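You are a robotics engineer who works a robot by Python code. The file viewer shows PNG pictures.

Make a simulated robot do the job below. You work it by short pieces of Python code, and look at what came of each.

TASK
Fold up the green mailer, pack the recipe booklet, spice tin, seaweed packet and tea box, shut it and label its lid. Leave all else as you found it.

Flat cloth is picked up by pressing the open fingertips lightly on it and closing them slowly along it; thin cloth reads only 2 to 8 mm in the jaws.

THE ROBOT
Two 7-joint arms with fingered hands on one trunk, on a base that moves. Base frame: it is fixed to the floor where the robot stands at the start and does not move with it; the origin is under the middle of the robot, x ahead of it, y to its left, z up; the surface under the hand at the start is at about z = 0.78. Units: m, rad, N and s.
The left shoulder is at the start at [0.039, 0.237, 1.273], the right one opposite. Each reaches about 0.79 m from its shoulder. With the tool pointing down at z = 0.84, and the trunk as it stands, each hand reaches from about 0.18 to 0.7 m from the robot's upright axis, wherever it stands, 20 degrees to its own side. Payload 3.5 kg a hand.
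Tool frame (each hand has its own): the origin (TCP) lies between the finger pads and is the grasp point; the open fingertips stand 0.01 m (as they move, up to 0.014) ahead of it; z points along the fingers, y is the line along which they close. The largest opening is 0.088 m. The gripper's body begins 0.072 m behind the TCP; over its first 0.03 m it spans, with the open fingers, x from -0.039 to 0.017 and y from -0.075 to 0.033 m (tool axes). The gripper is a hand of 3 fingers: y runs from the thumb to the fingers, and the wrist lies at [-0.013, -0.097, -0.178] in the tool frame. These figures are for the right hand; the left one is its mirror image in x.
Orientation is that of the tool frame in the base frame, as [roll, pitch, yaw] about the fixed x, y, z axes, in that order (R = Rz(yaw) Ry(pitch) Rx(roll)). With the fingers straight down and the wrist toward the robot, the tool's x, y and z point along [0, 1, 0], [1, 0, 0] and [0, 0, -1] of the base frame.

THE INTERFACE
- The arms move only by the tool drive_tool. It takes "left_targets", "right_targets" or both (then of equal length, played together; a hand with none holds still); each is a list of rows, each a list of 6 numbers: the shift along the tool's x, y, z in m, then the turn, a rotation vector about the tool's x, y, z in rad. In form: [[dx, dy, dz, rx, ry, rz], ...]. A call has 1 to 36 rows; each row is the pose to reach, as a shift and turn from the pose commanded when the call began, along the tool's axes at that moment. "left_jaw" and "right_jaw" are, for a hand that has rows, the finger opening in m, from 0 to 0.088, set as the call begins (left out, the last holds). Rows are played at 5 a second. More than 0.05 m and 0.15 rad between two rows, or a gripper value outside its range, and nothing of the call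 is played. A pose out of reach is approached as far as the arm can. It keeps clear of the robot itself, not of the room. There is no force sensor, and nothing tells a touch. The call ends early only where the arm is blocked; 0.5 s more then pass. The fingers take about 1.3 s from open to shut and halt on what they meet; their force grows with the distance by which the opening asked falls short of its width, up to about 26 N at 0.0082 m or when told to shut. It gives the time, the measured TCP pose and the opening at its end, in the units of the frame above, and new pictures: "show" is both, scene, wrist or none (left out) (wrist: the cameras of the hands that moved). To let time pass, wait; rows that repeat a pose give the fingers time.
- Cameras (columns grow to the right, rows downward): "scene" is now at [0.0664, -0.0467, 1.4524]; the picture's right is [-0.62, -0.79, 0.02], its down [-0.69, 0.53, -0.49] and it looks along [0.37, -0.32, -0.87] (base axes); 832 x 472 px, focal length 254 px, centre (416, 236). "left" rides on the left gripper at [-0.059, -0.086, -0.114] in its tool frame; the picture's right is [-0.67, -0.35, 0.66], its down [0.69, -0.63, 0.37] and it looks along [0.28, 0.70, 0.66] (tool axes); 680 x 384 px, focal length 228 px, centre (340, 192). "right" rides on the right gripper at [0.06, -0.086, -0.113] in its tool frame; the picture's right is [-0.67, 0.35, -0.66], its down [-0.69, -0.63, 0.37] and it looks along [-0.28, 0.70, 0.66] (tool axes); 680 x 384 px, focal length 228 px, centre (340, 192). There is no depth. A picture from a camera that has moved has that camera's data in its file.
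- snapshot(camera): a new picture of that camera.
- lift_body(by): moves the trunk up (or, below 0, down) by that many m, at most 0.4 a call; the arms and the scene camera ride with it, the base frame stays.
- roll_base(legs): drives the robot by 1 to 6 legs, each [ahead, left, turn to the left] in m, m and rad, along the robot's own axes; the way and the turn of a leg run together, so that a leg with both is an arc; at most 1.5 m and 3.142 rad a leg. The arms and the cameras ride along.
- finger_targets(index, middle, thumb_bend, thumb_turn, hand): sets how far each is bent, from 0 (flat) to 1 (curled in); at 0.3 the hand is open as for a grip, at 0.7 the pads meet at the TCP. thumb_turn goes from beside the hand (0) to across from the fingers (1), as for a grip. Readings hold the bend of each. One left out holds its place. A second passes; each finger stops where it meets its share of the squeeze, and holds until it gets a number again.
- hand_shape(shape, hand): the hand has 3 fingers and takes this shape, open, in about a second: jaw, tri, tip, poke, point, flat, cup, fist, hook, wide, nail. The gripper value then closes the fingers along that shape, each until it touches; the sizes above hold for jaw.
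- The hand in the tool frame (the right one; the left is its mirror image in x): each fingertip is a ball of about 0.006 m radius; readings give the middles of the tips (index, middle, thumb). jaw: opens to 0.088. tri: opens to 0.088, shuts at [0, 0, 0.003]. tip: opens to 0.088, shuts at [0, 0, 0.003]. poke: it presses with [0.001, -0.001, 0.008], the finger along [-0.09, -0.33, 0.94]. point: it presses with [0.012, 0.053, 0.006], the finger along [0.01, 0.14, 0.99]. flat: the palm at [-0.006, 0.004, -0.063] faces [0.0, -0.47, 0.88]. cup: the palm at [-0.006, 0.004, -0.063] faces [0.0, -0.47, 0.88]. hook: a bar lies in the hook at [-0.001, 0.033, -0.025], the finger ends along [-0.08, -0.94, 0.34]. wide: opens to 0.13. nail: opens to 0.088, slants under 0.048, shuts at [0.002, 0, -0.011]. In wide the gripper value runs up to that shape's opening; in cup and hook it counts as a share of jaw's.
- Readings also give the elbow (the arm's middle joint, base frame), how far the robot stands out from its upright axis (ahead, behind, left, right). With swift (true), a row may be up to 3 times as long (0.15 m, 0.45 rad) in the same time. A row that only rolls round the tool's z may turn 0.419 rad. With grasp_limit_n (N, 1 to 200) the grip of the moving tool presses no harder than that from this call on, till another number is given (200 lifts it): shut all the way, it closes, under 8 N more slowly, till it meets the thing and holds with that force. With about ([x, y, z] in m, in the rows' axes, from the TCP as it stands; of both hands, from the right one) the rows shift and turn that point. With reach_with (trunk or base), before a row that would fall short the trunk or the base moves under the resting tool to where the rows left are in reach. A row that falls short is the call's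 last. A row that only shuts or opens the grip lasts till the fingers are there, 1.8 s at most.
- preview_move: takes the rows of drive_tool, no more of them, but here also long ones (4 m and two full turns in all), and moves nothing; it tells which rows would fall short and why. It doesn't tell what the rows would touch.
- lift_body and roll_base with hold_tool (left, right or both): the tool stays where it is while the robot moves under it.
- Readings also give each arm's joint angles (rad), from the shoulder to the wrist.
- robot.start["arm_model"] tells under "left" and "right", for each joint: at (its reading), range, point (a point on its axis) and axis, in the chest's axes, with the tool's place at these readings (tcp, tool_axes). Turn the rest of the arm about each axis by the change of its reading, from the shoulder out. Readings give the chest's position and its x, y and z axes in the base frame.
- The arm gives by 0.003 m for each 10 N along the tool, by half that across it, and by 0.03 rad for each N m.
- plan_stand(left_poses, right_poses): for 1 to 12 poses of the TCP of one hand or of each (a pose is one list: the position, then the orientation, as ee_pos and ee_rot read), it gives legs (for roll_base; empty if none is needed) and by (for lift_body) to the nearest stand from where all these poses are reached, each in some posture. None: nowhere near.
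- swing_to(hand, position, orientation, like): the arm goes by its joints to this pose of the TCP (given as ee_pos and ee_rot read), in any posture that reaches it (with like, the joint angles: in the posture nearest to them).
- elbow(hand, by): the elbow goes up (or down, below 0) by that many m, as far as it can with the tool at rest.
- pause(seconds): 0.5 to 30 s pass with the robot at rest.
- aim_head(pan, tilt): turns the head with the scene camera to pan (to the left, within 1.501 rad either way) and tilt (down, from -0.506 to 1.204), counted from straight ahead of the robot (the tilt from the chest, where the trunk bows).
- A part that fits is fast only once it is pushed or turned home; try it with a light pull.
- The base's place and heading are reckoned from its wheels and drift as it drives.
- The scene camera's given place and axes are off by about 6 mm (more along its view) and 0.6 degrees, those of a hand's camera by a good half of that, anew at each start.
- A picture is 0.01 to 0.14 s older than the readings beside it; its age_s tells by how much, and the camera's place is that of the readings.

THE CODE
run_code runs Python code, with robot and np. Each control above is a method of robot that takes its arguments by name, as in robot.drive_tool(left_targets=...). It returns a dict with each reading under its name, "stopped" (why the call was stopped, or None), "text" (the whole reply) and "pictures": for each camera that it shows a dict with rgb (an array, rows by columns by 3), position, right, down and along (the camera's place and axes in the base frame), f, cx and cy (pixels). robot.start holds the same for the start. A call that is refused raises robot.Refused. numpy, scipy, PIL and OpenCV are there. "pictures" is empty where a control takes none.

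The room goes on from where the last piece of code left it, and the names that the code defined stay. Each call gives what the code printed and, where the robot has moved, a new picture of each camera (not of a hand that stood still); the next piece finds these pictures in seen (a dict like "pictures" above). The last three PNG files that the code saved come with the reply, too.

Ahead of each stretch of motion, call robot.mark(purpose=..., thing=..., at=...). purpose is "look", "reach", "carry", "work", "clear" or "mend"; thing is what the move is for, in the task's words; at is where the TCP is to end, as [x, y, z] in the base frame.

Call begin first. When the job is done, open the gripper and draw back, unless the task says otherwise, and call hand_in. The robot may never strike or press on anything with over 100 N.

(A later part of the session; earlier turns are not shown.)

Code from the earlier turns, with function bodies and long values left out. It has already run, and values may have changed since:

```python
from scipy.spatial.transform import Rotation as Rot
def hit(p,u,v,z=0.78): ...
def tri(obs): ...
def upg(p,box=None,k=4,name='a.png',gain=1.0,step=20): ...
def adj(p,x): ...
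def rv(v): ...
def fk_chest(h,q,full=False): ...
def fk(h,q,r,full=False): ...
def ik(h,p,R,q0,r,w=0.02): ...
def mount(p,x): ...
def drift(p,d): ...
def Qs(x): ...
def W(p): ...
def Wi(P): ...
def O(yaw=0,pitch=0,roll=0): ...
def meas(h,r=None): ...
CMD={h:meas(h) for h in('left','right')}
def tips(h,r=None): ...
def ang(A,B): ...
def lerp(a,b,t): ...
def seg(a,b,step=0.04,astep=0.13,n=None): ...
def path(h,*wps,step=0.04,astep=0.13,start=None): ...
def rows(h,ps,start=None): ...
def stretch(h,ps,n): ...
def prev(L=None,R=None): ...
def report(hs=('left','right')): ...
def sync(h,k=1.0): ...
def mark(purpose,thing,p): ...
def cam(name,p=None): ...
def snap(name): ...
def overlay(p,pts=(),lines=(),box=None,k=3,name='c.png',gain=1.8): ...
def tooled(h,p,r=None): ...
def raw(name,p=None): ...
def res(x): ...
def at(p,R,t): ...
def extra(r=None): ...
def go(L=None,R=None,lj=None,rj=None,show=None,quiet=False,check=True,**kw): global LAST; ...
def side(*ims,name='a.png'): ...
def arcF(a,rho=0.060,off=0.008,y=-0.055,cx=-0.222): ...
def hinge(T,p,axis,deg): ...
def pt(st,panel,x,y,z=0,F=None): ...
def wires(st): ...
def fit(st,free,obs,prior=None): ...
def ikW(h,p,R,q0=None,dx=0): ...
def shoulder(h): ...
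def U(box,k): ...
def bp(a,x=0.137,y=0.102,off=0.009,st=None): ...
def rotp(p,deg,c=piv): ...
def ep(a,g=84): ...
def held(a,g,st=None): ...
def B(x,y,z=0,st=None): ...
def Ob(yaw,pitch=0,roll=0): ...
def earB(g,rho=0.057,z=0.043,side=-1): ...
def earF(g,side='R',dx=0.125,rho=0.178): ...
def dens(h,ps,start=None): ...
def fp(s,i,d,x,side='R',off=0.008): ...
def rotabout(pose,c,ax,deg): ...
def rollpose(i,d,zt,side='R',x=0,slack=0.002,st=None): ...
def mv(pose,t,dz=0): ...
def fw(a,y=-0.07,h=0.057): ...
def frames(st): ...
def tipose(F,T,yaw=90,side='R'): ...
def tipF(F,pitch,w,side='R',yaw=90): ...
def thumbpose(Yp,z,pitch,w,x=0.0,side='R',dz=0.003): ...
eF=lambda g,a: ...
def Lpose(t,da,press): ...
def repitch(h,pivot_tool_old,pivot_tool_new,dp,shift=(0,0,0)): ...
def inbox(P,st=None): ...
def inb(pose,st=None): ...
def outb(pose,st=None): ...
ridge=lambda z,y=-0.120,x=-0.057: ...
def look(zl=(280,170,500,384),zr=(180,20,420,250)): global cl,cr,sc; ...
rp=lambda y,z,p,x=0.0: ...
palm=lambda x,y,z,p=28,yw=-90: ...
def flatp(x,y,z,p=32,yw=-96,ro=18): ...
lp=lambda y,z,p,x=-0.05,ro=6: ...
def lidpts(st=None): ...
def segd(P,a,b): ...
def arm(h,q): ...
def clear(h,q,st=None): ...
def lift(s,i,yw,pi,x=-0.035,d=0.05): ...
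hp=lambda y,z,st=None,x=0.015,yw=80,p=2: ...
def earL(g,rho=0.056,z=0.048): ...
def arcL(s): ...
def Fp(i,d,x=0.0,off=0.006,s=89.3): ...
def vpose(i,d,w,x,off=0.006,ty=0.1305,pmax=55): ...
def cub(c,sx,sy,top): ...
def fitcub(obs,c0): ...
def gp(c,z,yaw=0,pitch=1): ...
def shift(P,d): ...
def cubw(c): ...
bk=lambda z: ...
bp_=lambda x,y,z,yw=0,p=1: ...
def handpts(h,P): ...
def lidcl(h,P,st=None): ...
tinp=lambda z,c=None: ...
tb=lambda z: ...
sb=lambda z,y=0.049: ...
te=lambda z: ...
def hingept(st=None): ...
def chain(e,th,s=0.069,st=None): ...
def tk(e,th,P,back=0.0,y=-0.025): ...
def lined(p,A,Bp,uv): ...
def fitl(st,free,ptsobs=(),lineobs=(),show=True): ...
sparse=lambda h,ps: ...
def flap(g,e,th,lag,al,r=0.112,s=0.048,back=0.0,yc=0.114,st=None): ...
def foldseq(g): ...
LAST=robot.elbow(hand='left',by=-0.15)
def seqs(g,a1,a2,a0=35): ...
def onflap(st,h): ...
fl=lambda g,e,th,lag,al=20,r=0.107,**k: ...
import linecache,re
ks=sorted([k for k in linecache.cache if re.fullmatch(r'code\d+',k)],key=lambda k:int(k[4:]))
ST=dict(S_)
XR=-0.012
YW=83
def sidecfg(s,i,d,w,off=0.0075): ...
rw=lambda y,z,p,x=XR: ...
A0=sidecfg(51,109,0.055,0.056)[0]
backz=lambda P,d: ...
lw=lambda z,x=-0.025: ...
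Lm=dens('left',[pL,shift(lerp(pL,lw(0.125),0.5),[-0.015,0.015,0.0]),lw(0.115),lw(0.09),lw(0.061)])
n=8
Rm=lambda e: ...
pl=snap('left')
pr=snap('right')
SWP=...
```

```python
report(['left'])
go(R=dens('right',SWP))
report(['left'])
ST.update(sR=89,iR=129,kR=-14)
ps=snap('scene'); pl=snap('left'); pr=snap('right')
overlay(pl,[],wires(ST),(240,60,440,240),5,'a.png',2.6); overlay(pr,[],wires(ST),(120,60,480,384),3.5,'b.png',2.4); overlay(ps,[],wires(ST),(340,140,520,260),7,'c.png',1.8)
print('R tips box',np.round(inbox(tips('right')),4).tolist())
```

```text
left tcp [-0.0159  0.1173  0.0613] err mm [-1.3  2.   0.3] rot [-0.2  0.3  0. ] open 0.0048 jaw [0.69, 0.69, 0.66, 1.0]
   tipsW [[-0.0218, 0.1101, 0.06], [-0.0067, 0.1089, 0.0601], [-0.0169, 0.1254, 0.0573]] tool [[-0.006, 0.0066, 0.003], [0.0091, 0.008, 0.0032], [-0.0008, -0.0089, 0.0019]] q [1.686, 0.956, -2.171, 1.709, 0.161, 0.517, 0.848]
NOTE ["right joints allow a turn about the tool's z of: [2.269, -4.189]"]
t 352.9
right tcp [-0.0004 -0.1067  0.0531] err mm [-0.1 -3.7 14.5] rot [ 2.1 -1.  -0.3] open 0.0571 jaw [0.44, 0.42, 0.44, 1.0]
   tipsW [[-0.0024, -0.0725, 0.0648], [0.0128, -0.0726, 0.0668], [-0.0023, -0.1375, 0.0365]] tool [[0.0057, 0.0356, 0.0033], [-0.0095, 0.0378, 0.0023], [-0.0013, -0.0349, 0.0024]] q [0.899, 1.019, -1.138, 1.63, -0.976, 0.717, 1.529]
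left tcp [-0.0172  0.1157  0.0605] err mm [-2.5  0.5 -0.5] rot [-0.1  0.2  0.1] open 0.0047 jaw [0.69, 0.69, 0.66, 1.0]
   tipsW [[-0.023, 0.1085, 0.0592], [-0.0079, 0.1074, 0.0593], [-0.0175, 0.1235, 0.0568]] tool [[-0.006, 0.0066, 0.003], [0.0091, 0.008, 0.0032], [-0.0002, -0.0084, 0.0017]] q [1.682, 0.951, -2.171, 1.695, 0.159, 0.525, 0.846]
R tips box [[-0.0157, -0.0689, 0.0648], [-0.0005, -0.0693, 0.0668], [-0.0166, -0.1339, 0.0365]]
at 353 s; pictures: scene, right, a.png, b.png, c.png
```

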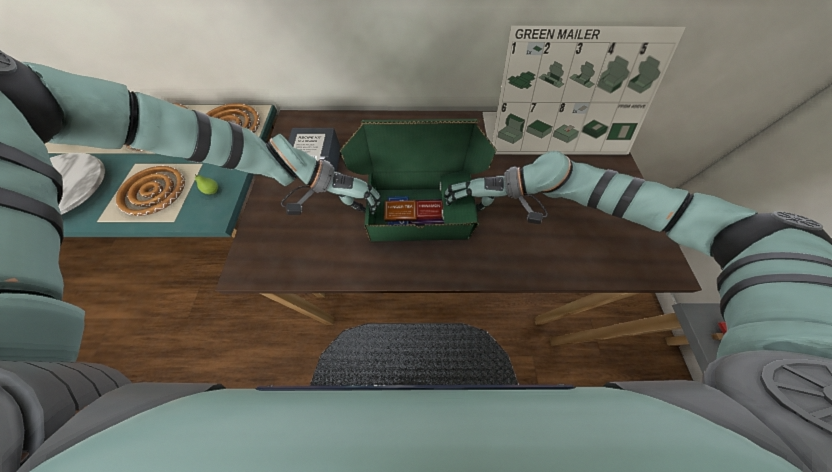

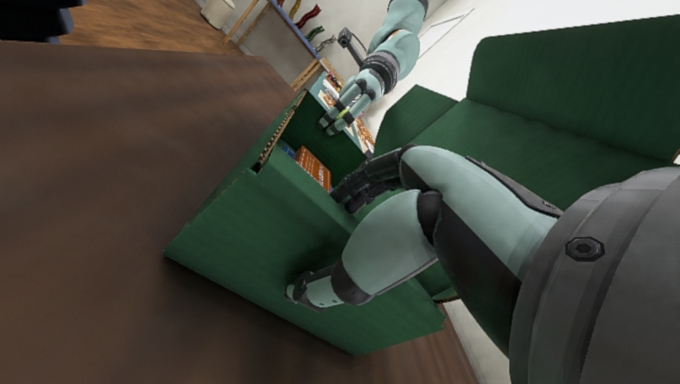

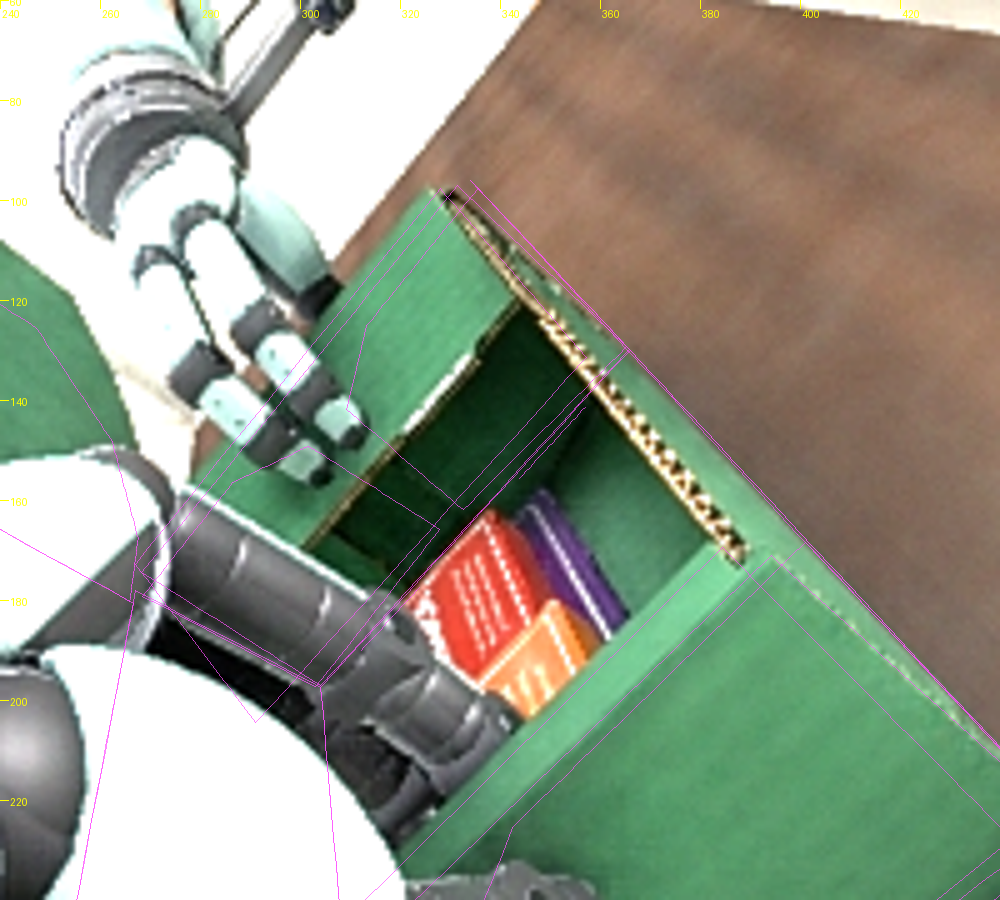

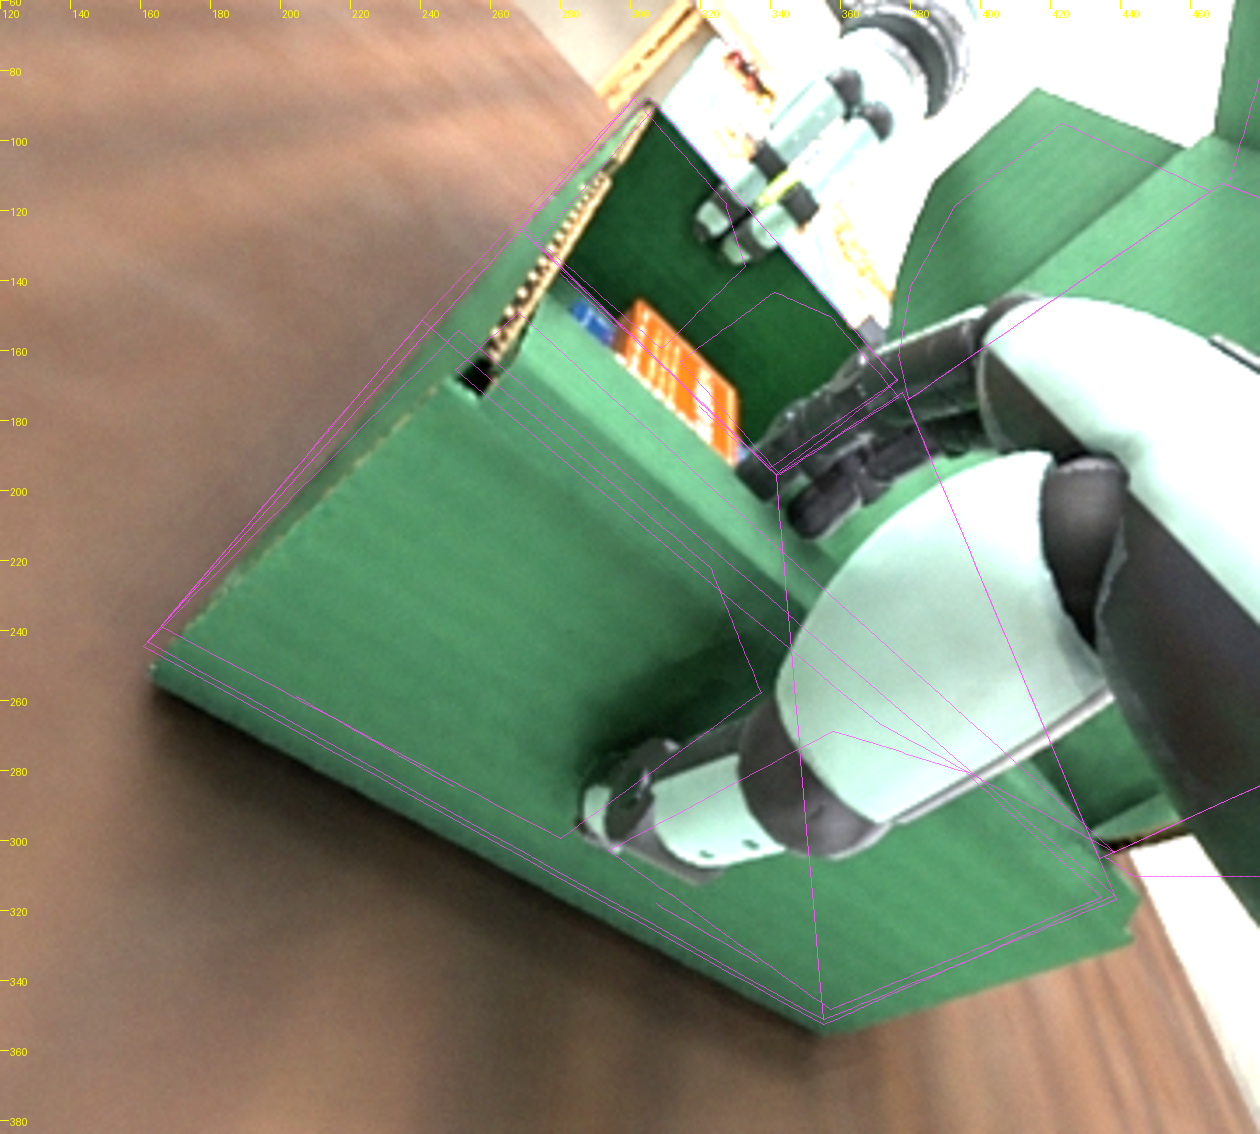

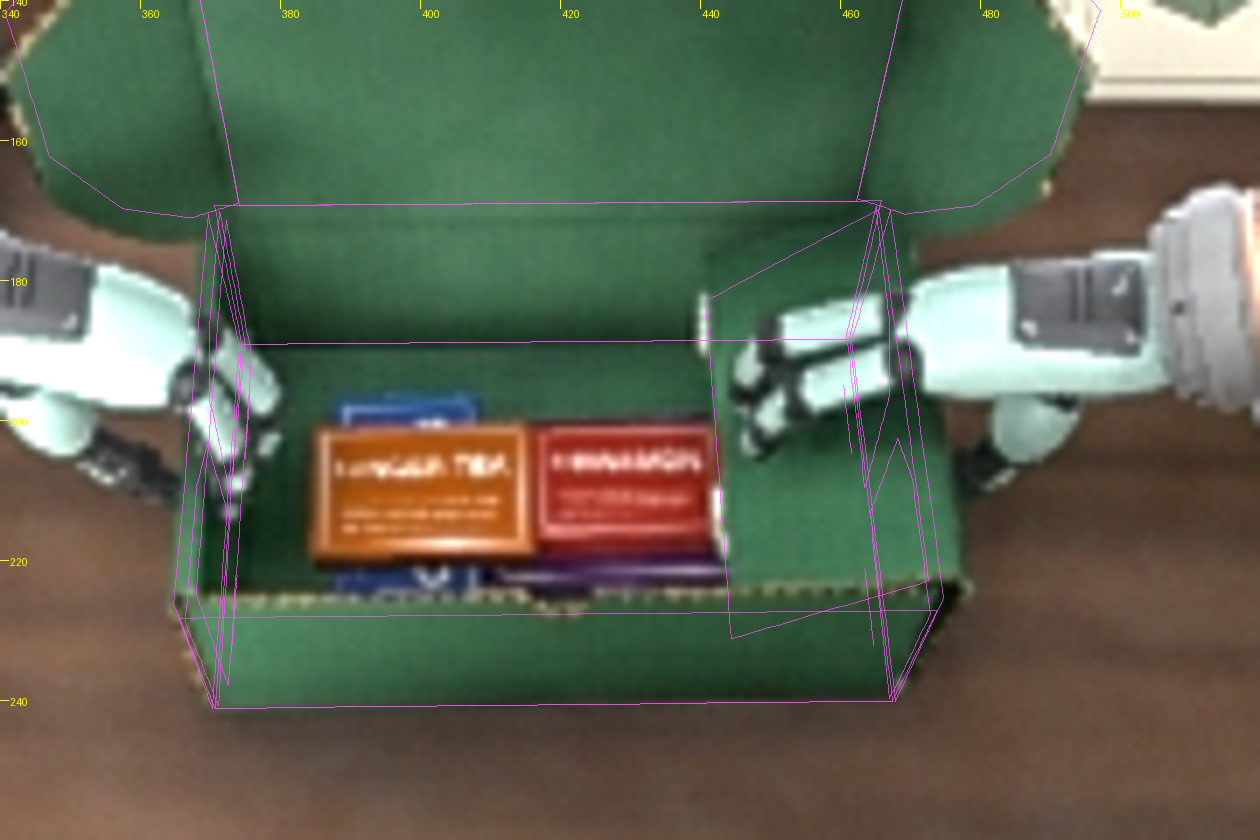

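```python
ST['y']+=0.001
def sidecfg2(s,i,d,w,dy=0.0):
    P,h,w2,st=sidecfg(s,i,d,w); return shift(P,[0,dy,0])
Q_=[sidecfg2(84,113,0.055,0.056),sidecfg2(85,103,0.052,0.056),sidecfg2(89,99,0.052,0.056,0.002),sidecfg2(90,100,0.052,0.056,0.005)]
for P in Q_: print(inb(P)[0].round(4),inbox(P[0]+P[1]@[0,-0.034,0.002]).round(4),inbox(P[0]+P[1]@[0,0.036,0.003]).round(4))
go(R=dens('right',Q_))
report(['left'])
ST.update(sR=89,iR=100,kR=-14)
ps=snap('scene'); pl=snap('left'); pr=snap('right')
overlay(pl,[],wires(ST),(240,60,440,240),5,'a.png',2.6); overlay(pr,[],wires(ST),(120,60,480,384),3.5,'b.png',2.4); overlay(ps,[],wires(ST),(340,140,520,260),7,'c.png',1.8)
print('R tips box',np.round(inbox(tips('right')),4).tolist())
```

```text
[-0.0141 -0.1037  0.0617] [-0.0179 -0.1346  0.0479] [-0.0098 -0.0692  0.0715]
[-0.0141 -0.1042  0.069 ] [-0.0178 -0.1342  0.0532] [-0.0099 -0.0705  0.0811]
[-0.014  -0.0975  0.0715] [-0.0178 -0.1285  0.0579] [-0.0098 -0.063   0.0811]
[-0.014  -0.0933  0.0701] [-0.0178 -0.1245  0.057 ] [-0.0097 -0.0586  0.0791]
NOTE ["right joints allow a turn about the tool's z of: [0.349, -4.363]"]
t 354.2
right tcp [-0.0017 -0.0976  0.0695] err mm [-1.4 -1.8 -0.6] rot [ 0.1 -0.2 -0.1] open 0.0573 jaw [0.46, 0.46, 0.42, 1.0]
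   tipsW [[-0.0037, -0.0658, 0.0769], [0.0101, -0.068, 0.0772], [-0.0049, -0.1349, 0.0539]] tool [[0.0054, 0.0321, 0.0034], [-0.0086, 0.0315, 0.003], [-0.0008, -0.0405, 0.0023]] q [1.03, 1.061, -1.248, 1.716, -1.065, 0.656, 1.745]
left tcp [-0.0148  0.1185  0.0622] err mm [-0.1  3.3  1.2] rot [-0.1  0.3  0. ] open 0.0047 jaw [0.7, 0.7, 0.65, 1.0]
   tipsW [[-0.0209, 0.1122, 0.0604], [-0.0054, 0.1114, 0.0621], [-0.0143, 0.1281, 0.0571]] tool [[-0.0062, 0.0056, 0.0033], [0.0092, 0.0071, 0.0018], [0.0006, -0.0105, 0.0026]] q [1.689, 0.96, -2.175, 1.71, 0.159, 0.518, 0.848]
R tips box [[-0.0169, -0.0632, 0.0769], [-0.0031, -0.0656, 0.0772], [-0.0192, -0.1323, 0.0539]]
at 354 s; pictures: scene, right, a.png, b.png, c.png
```

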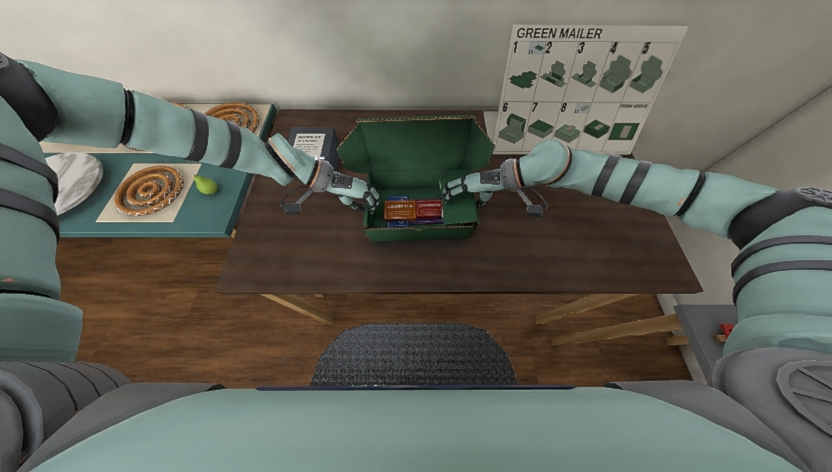

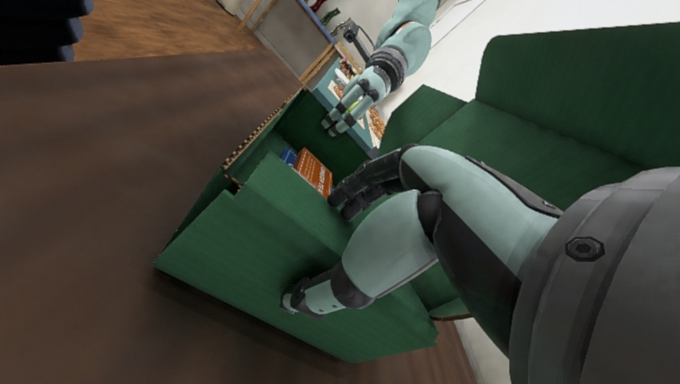

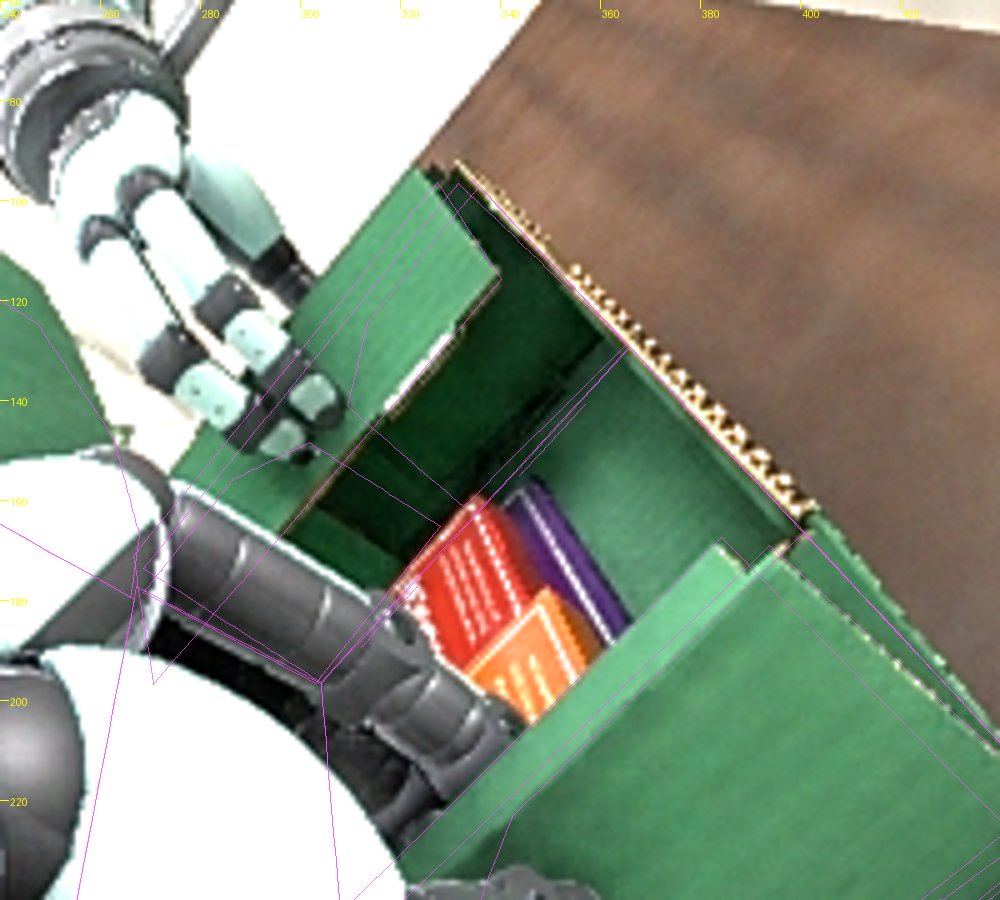

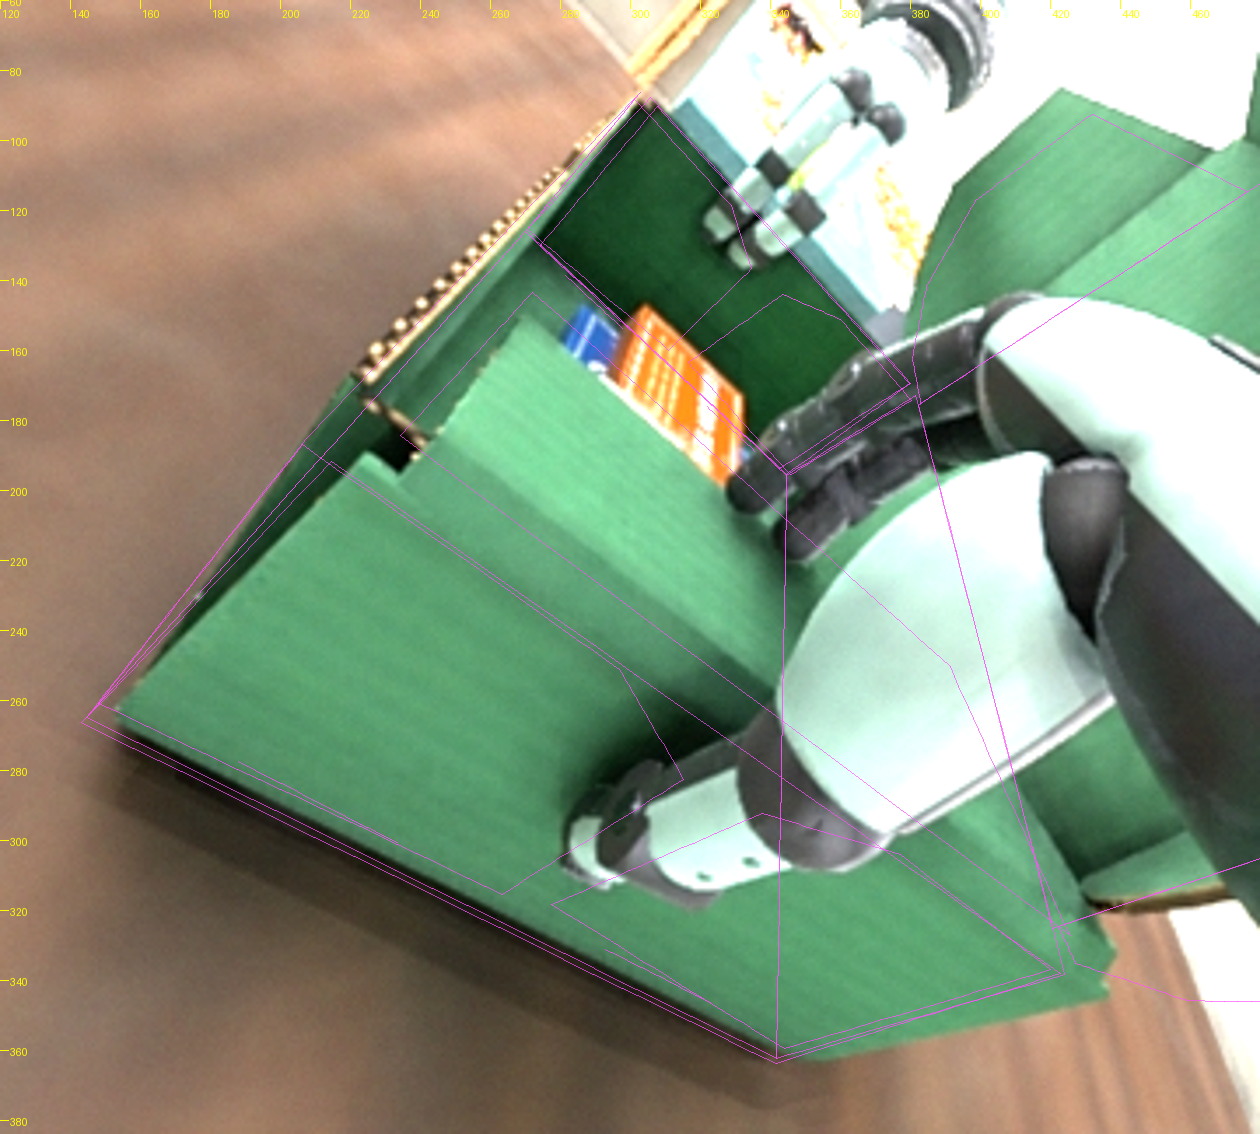

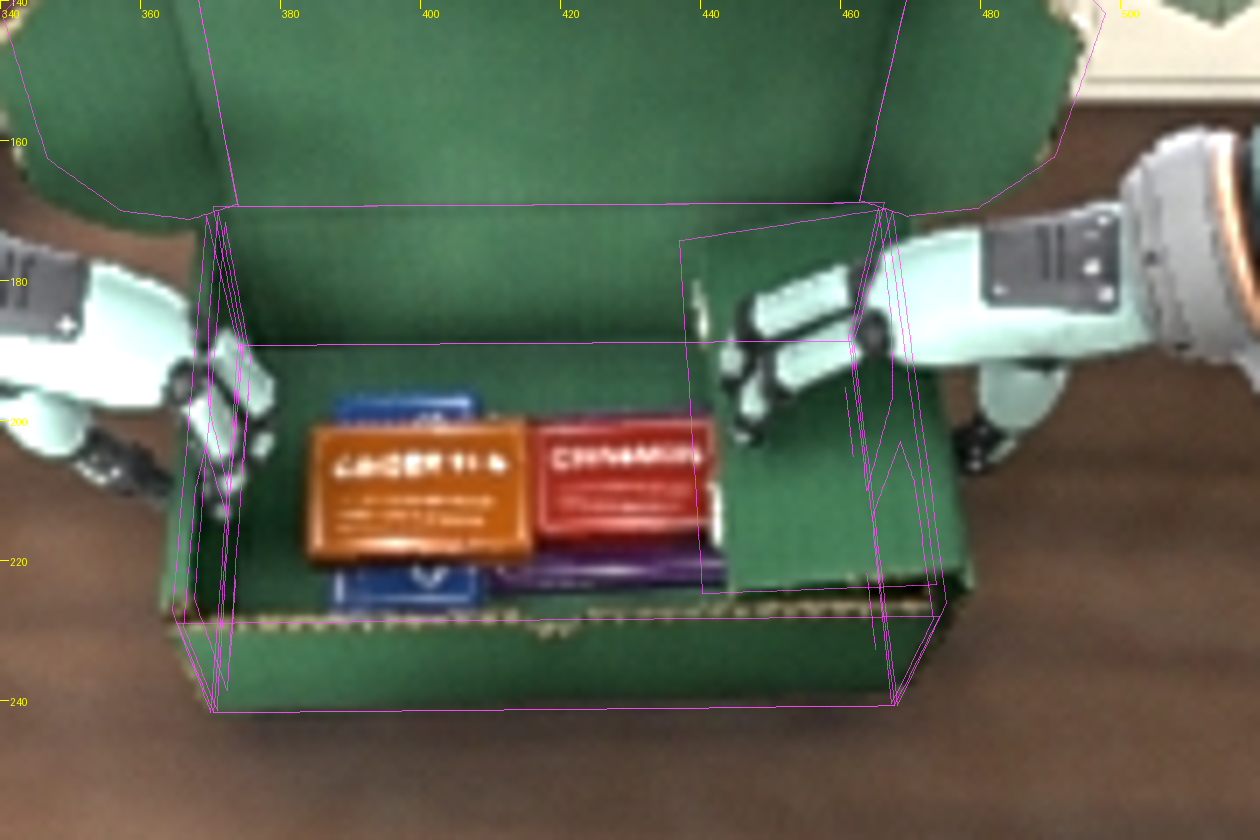

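```python
upg(pr,(380,260,480,370),10,'a.png',2.8,10)
upg(ps,(430,150,500,235),12,'b.png',2.2,10)
upg(pl,(225,120,325,200),11,'c.png',2.6,10)
```

```text
at 354 s; pictures: a.png, b.png, c.png
```

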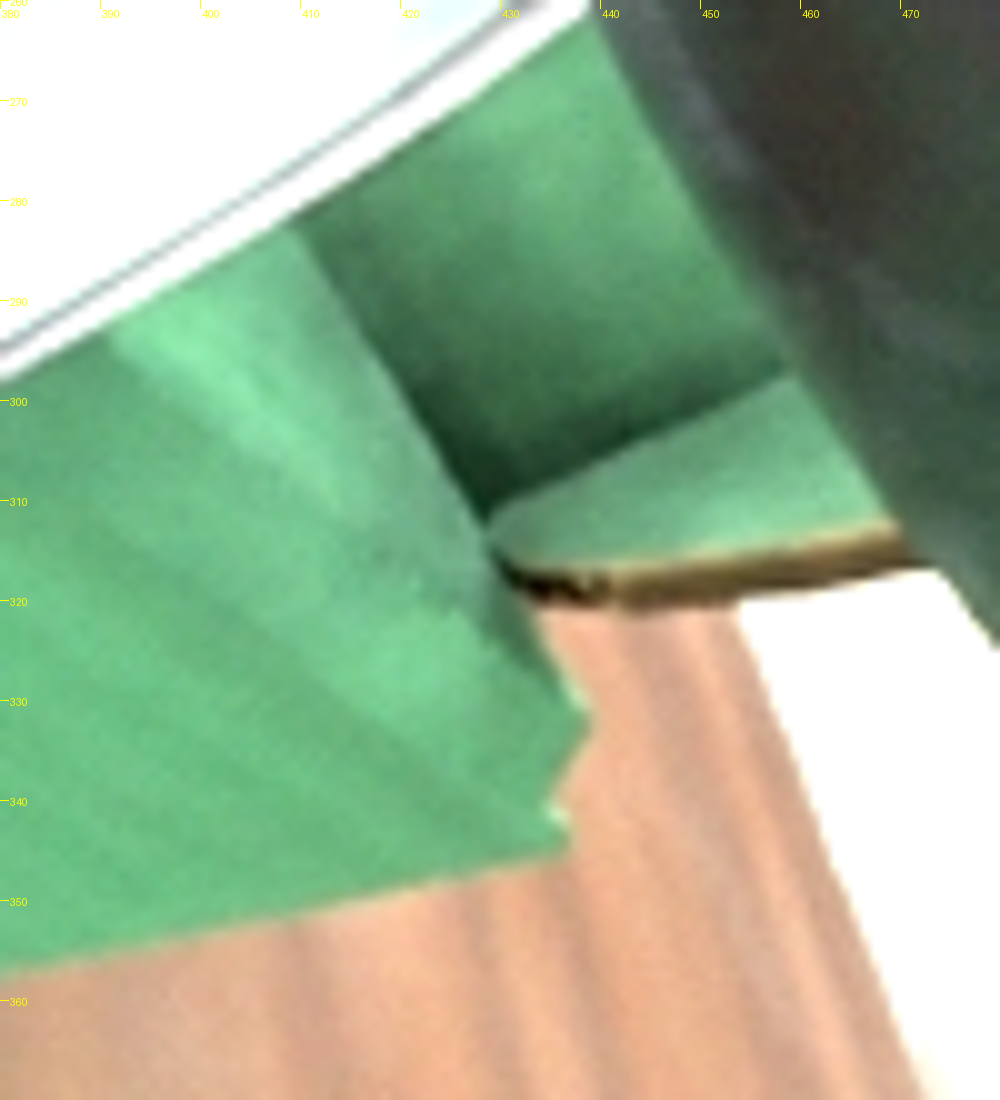

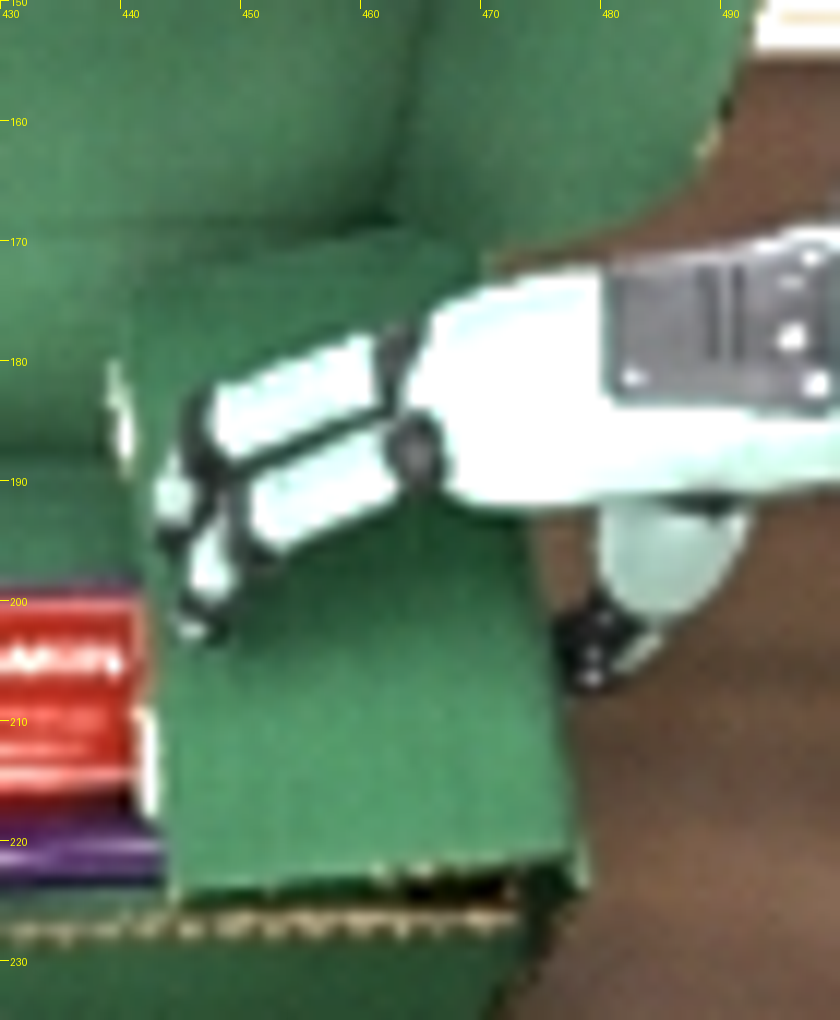

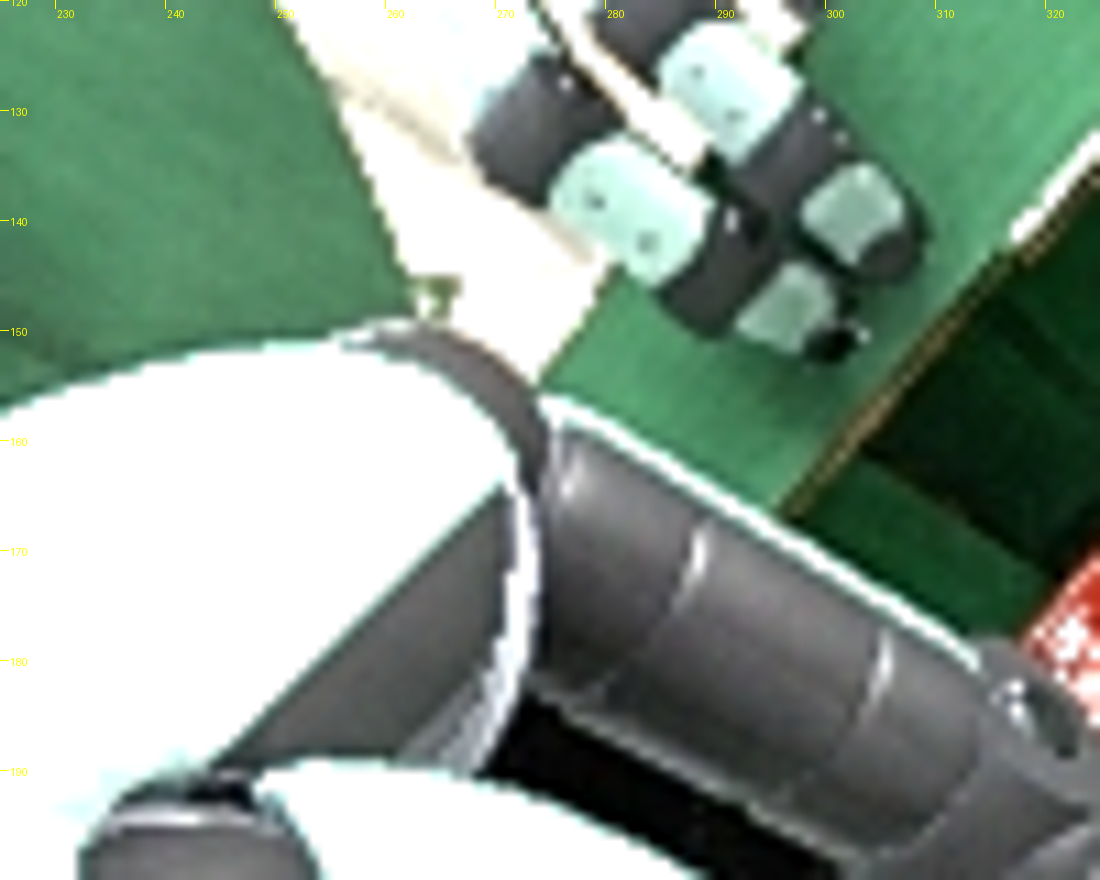

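```python
TT=np.array([0,-0.041,0.002])
th=lambda y,z,p:outb(at([XR-0.004,-y,z],O(YW,p),TT))
Q_=[th(0.138,0.052,24),th(0.146,0.05,33),th(0.153,0.048,40)]
go(R=dens('right',Q_),rj=0.07)
report(['left'])
ST.update(sR=66,iR=106,kR=-14)
ps=snap('scene'); pl=snap('left'); pr=snap('right')
overlay(pl,[],wires(ST),(140,40,480,360),3,'a.png',2.2); overlay(pr,[],wires(ST),(120,60,500,384),3.3,'b.png',2.4); overlay(ps,[],wires(ST),(330,90,520,260),6,'c.png',1.8)
```

```text
NOTE ["right joints allow a turn about the tool's z of: [2.618, -4.189]"]
t 355.5
right tcp [ 0.0014 -0.1256  0.0755] err mm [-0.4 -0.  -0.4] rot [0.  0.1 0.2] open 0.0734 jaw [0.38, 0.39, 0.34, 0.98]
   tipsW [[-0.0001, -0.0923, 0.0993], [0.0145, -0.0943, 0.0996], [-0.002, -0.1589, 0.0432]] tool [[0.005, 0.0405, 0.003], [-0.0098, 0.0404, 0.0024], [-0.0001, -0.0464, 0.0032]] q [0.702, 0.995, -0.902, 1.534, -0.763, 0.962, 1.143]
left tcp [-0.0153  0.1166  0.0621] err mm [-0.7  1.4  1.1] rot [-0.1  0.3  0. ] open 0.0046 jaw [0.7, 0.7, 0.66, 1.0]
   tipsW [[-0.0215, 0.1103, 0.0603], [-0.006, 0.1089, 0.0609], [-0.0149, 0.1262, 0.057]] tool [[-0.0062, 0.0056, 0.0033], [0.0092, 0.0074, 0.0031], [0.0006, -0.0105, 0.0026]] q [1.689, 0.956, -2.171, 1.707, 0.161, 0.517, 0.85]
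at 355 s; pictures: scene, right, a.png, b.png, c.png
```

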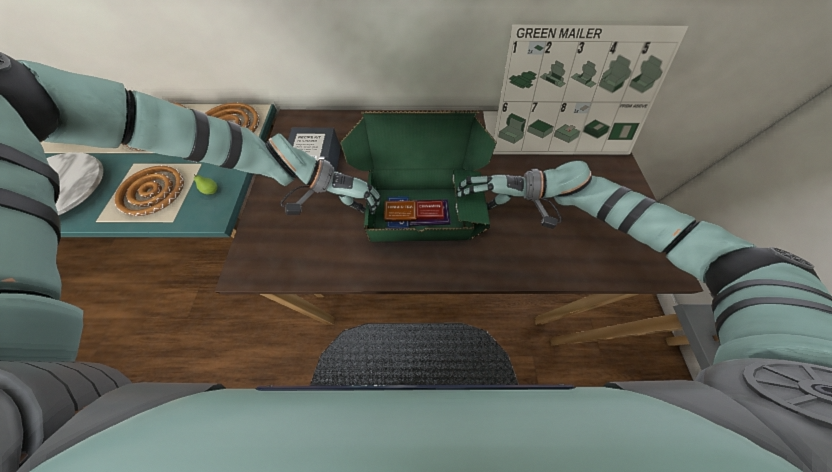

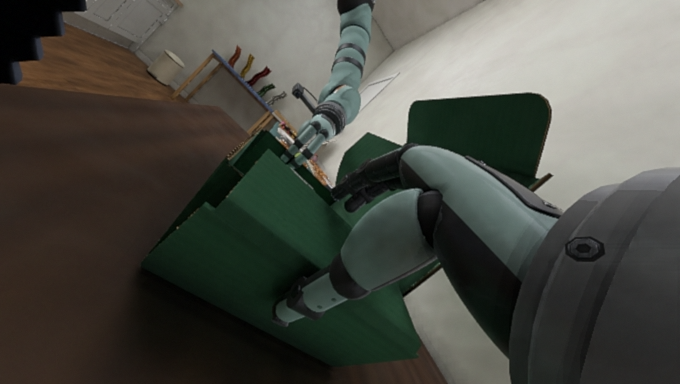

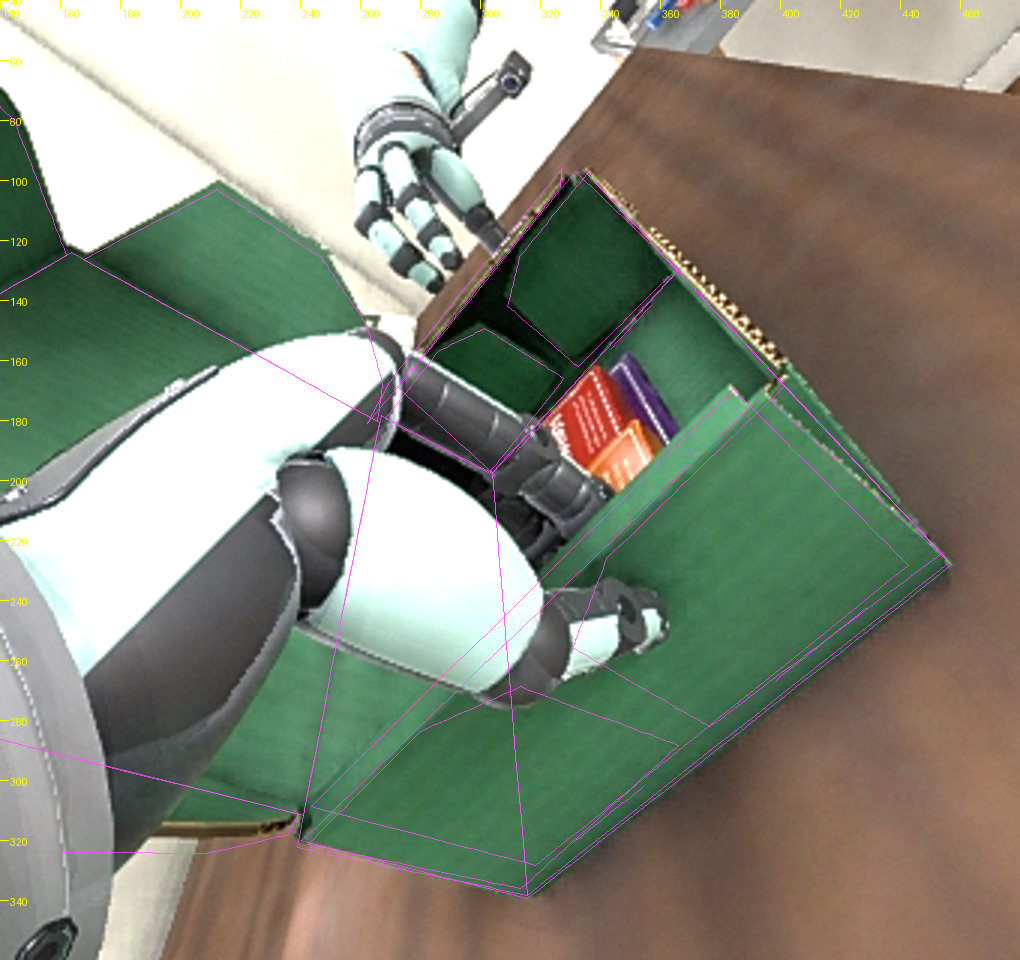

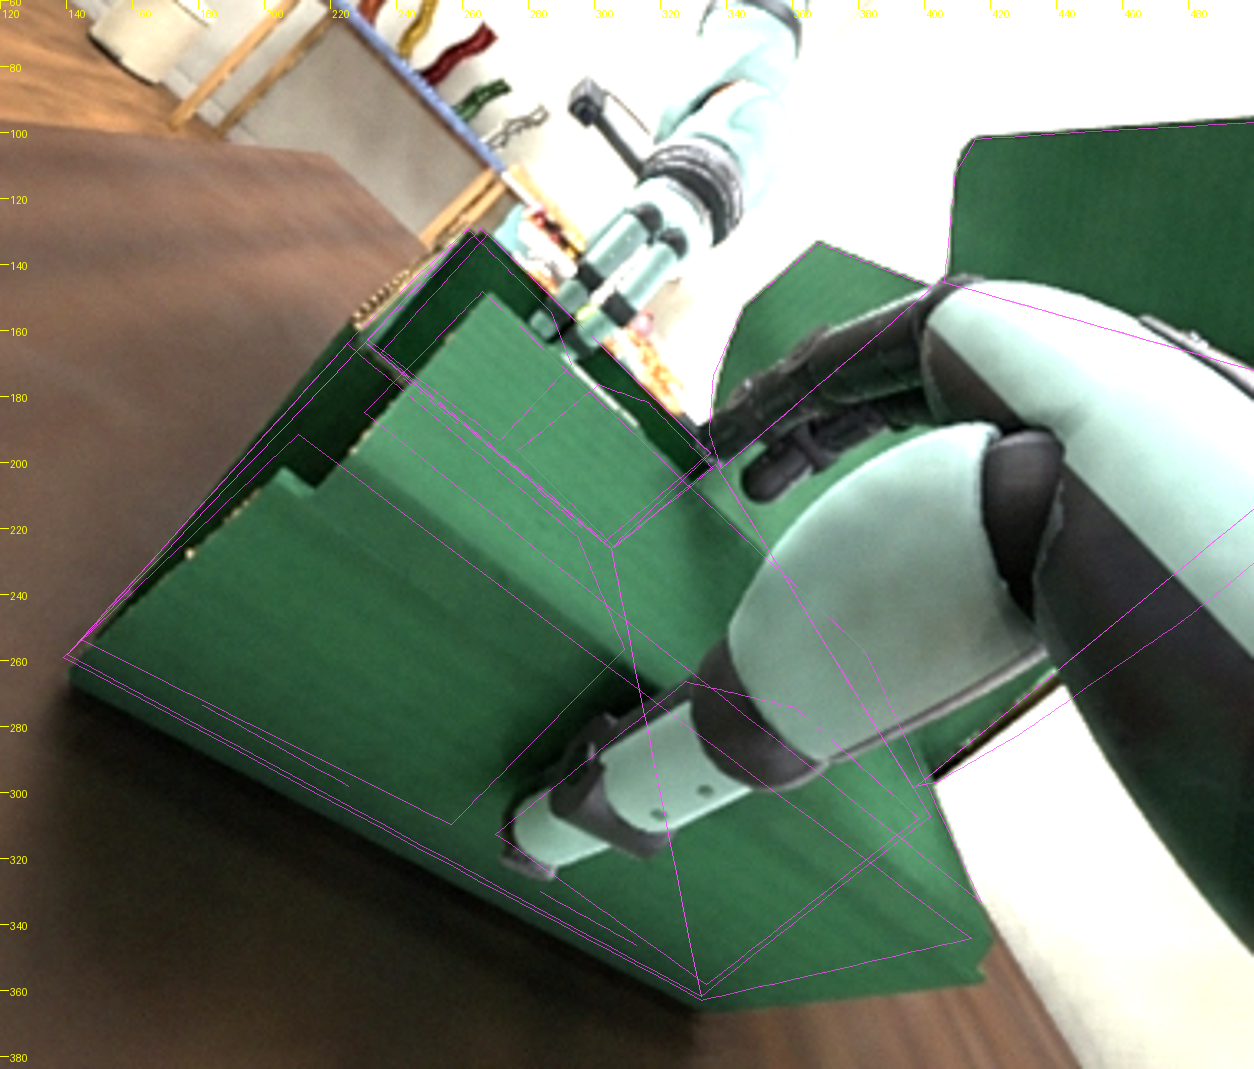

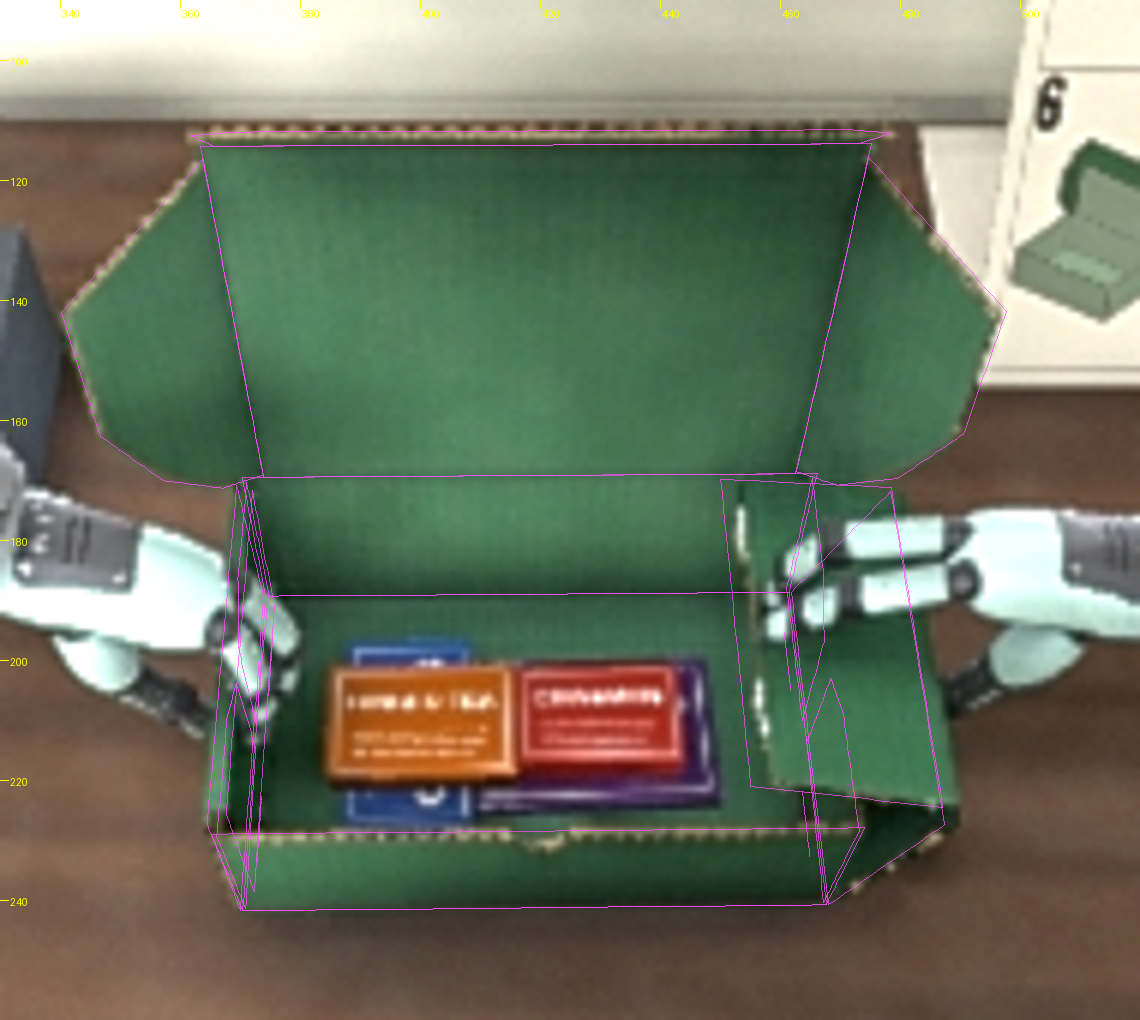

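```python
TT=np.array([0,-0.0464,0.003])
Q_=[th(0.15,0.047,38),th(0.143,0.049,36),th(0.138,0.05,34),th(0.134,0.051,32),th(0.130,0.051,31),th(0.127,0.051,30)]
go(R=dens('right',Q_))
report(['left'])
ST.update(sR=88,iR=98,kR=-14)
ps=snap('scene'); pl=snap('left'); pr=snap('right')
overlay(pl,[],wires(ST),(140,40,480,360),3,'a.png',2.2); overlay(pr,[],wires(ST),(120,60,500,384),3.3,'b.png',2.4); overlay(ps,[],wires(ST),(330,90,520,260),6,'c.png',1.8)
print('R tips box',np.round(inbox(tips('right')),4).tolist())
```

```text
NOTE ["right joints allow a turn about the tool's z of: [2.269, -4.189]"]
t 357.2
right tcp [ 0.0022 -0.0925  0.0775] err mm [-0.1 -1.4  0.7] rot [-0.  -0.3  0.1] open 0.0711 jaw [0.38, 0.38, 0.37, 0.98]
   tipsW [[0.001, -0.0556, 0.0951], [0.0153, -0.0569, 0.0957], [-0.0009, -0.1324, 0.0523]] tool [[0.005, 0.0405, 0.003], [-0.0094, 0.0409, 0.0027], [-0.0009, -0.0472, 0.0018]] q [0.871, 1.016, -1.073, 1.649, -0.892, 0.74, 1.463]
left tcp [-0.0152  0.1178  0.0621] err mm [-0.5  2.5  1.1] rot [-0.1  0.3  0. ] open 0.0045 jaw [0.7, 0.7, 0.65, 1.0]
   tipsW [[-0.0213, 0.1114, 0.0603], [-0.0064, 0.1113, 0.0618], [-0.0148, 0.1273, 0.057]] tool [[-0.0062, 0.0056, 0.0033], [0.0087, 0.0063, 0.0019], [0.0006, -0.0105, 0.0026]] q [1.689, 0.958, -2.173, 1.709, 0.159, 0.518, 0.85]
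R tips box [[-0.0121, -0.0531, 0.0951], [0.0022, -0.0546, 0.0957], [-0.0152, -0.1298, 0.0523]]
at 357 s; pictures: scene, right, a.png, b.png, c.png
```

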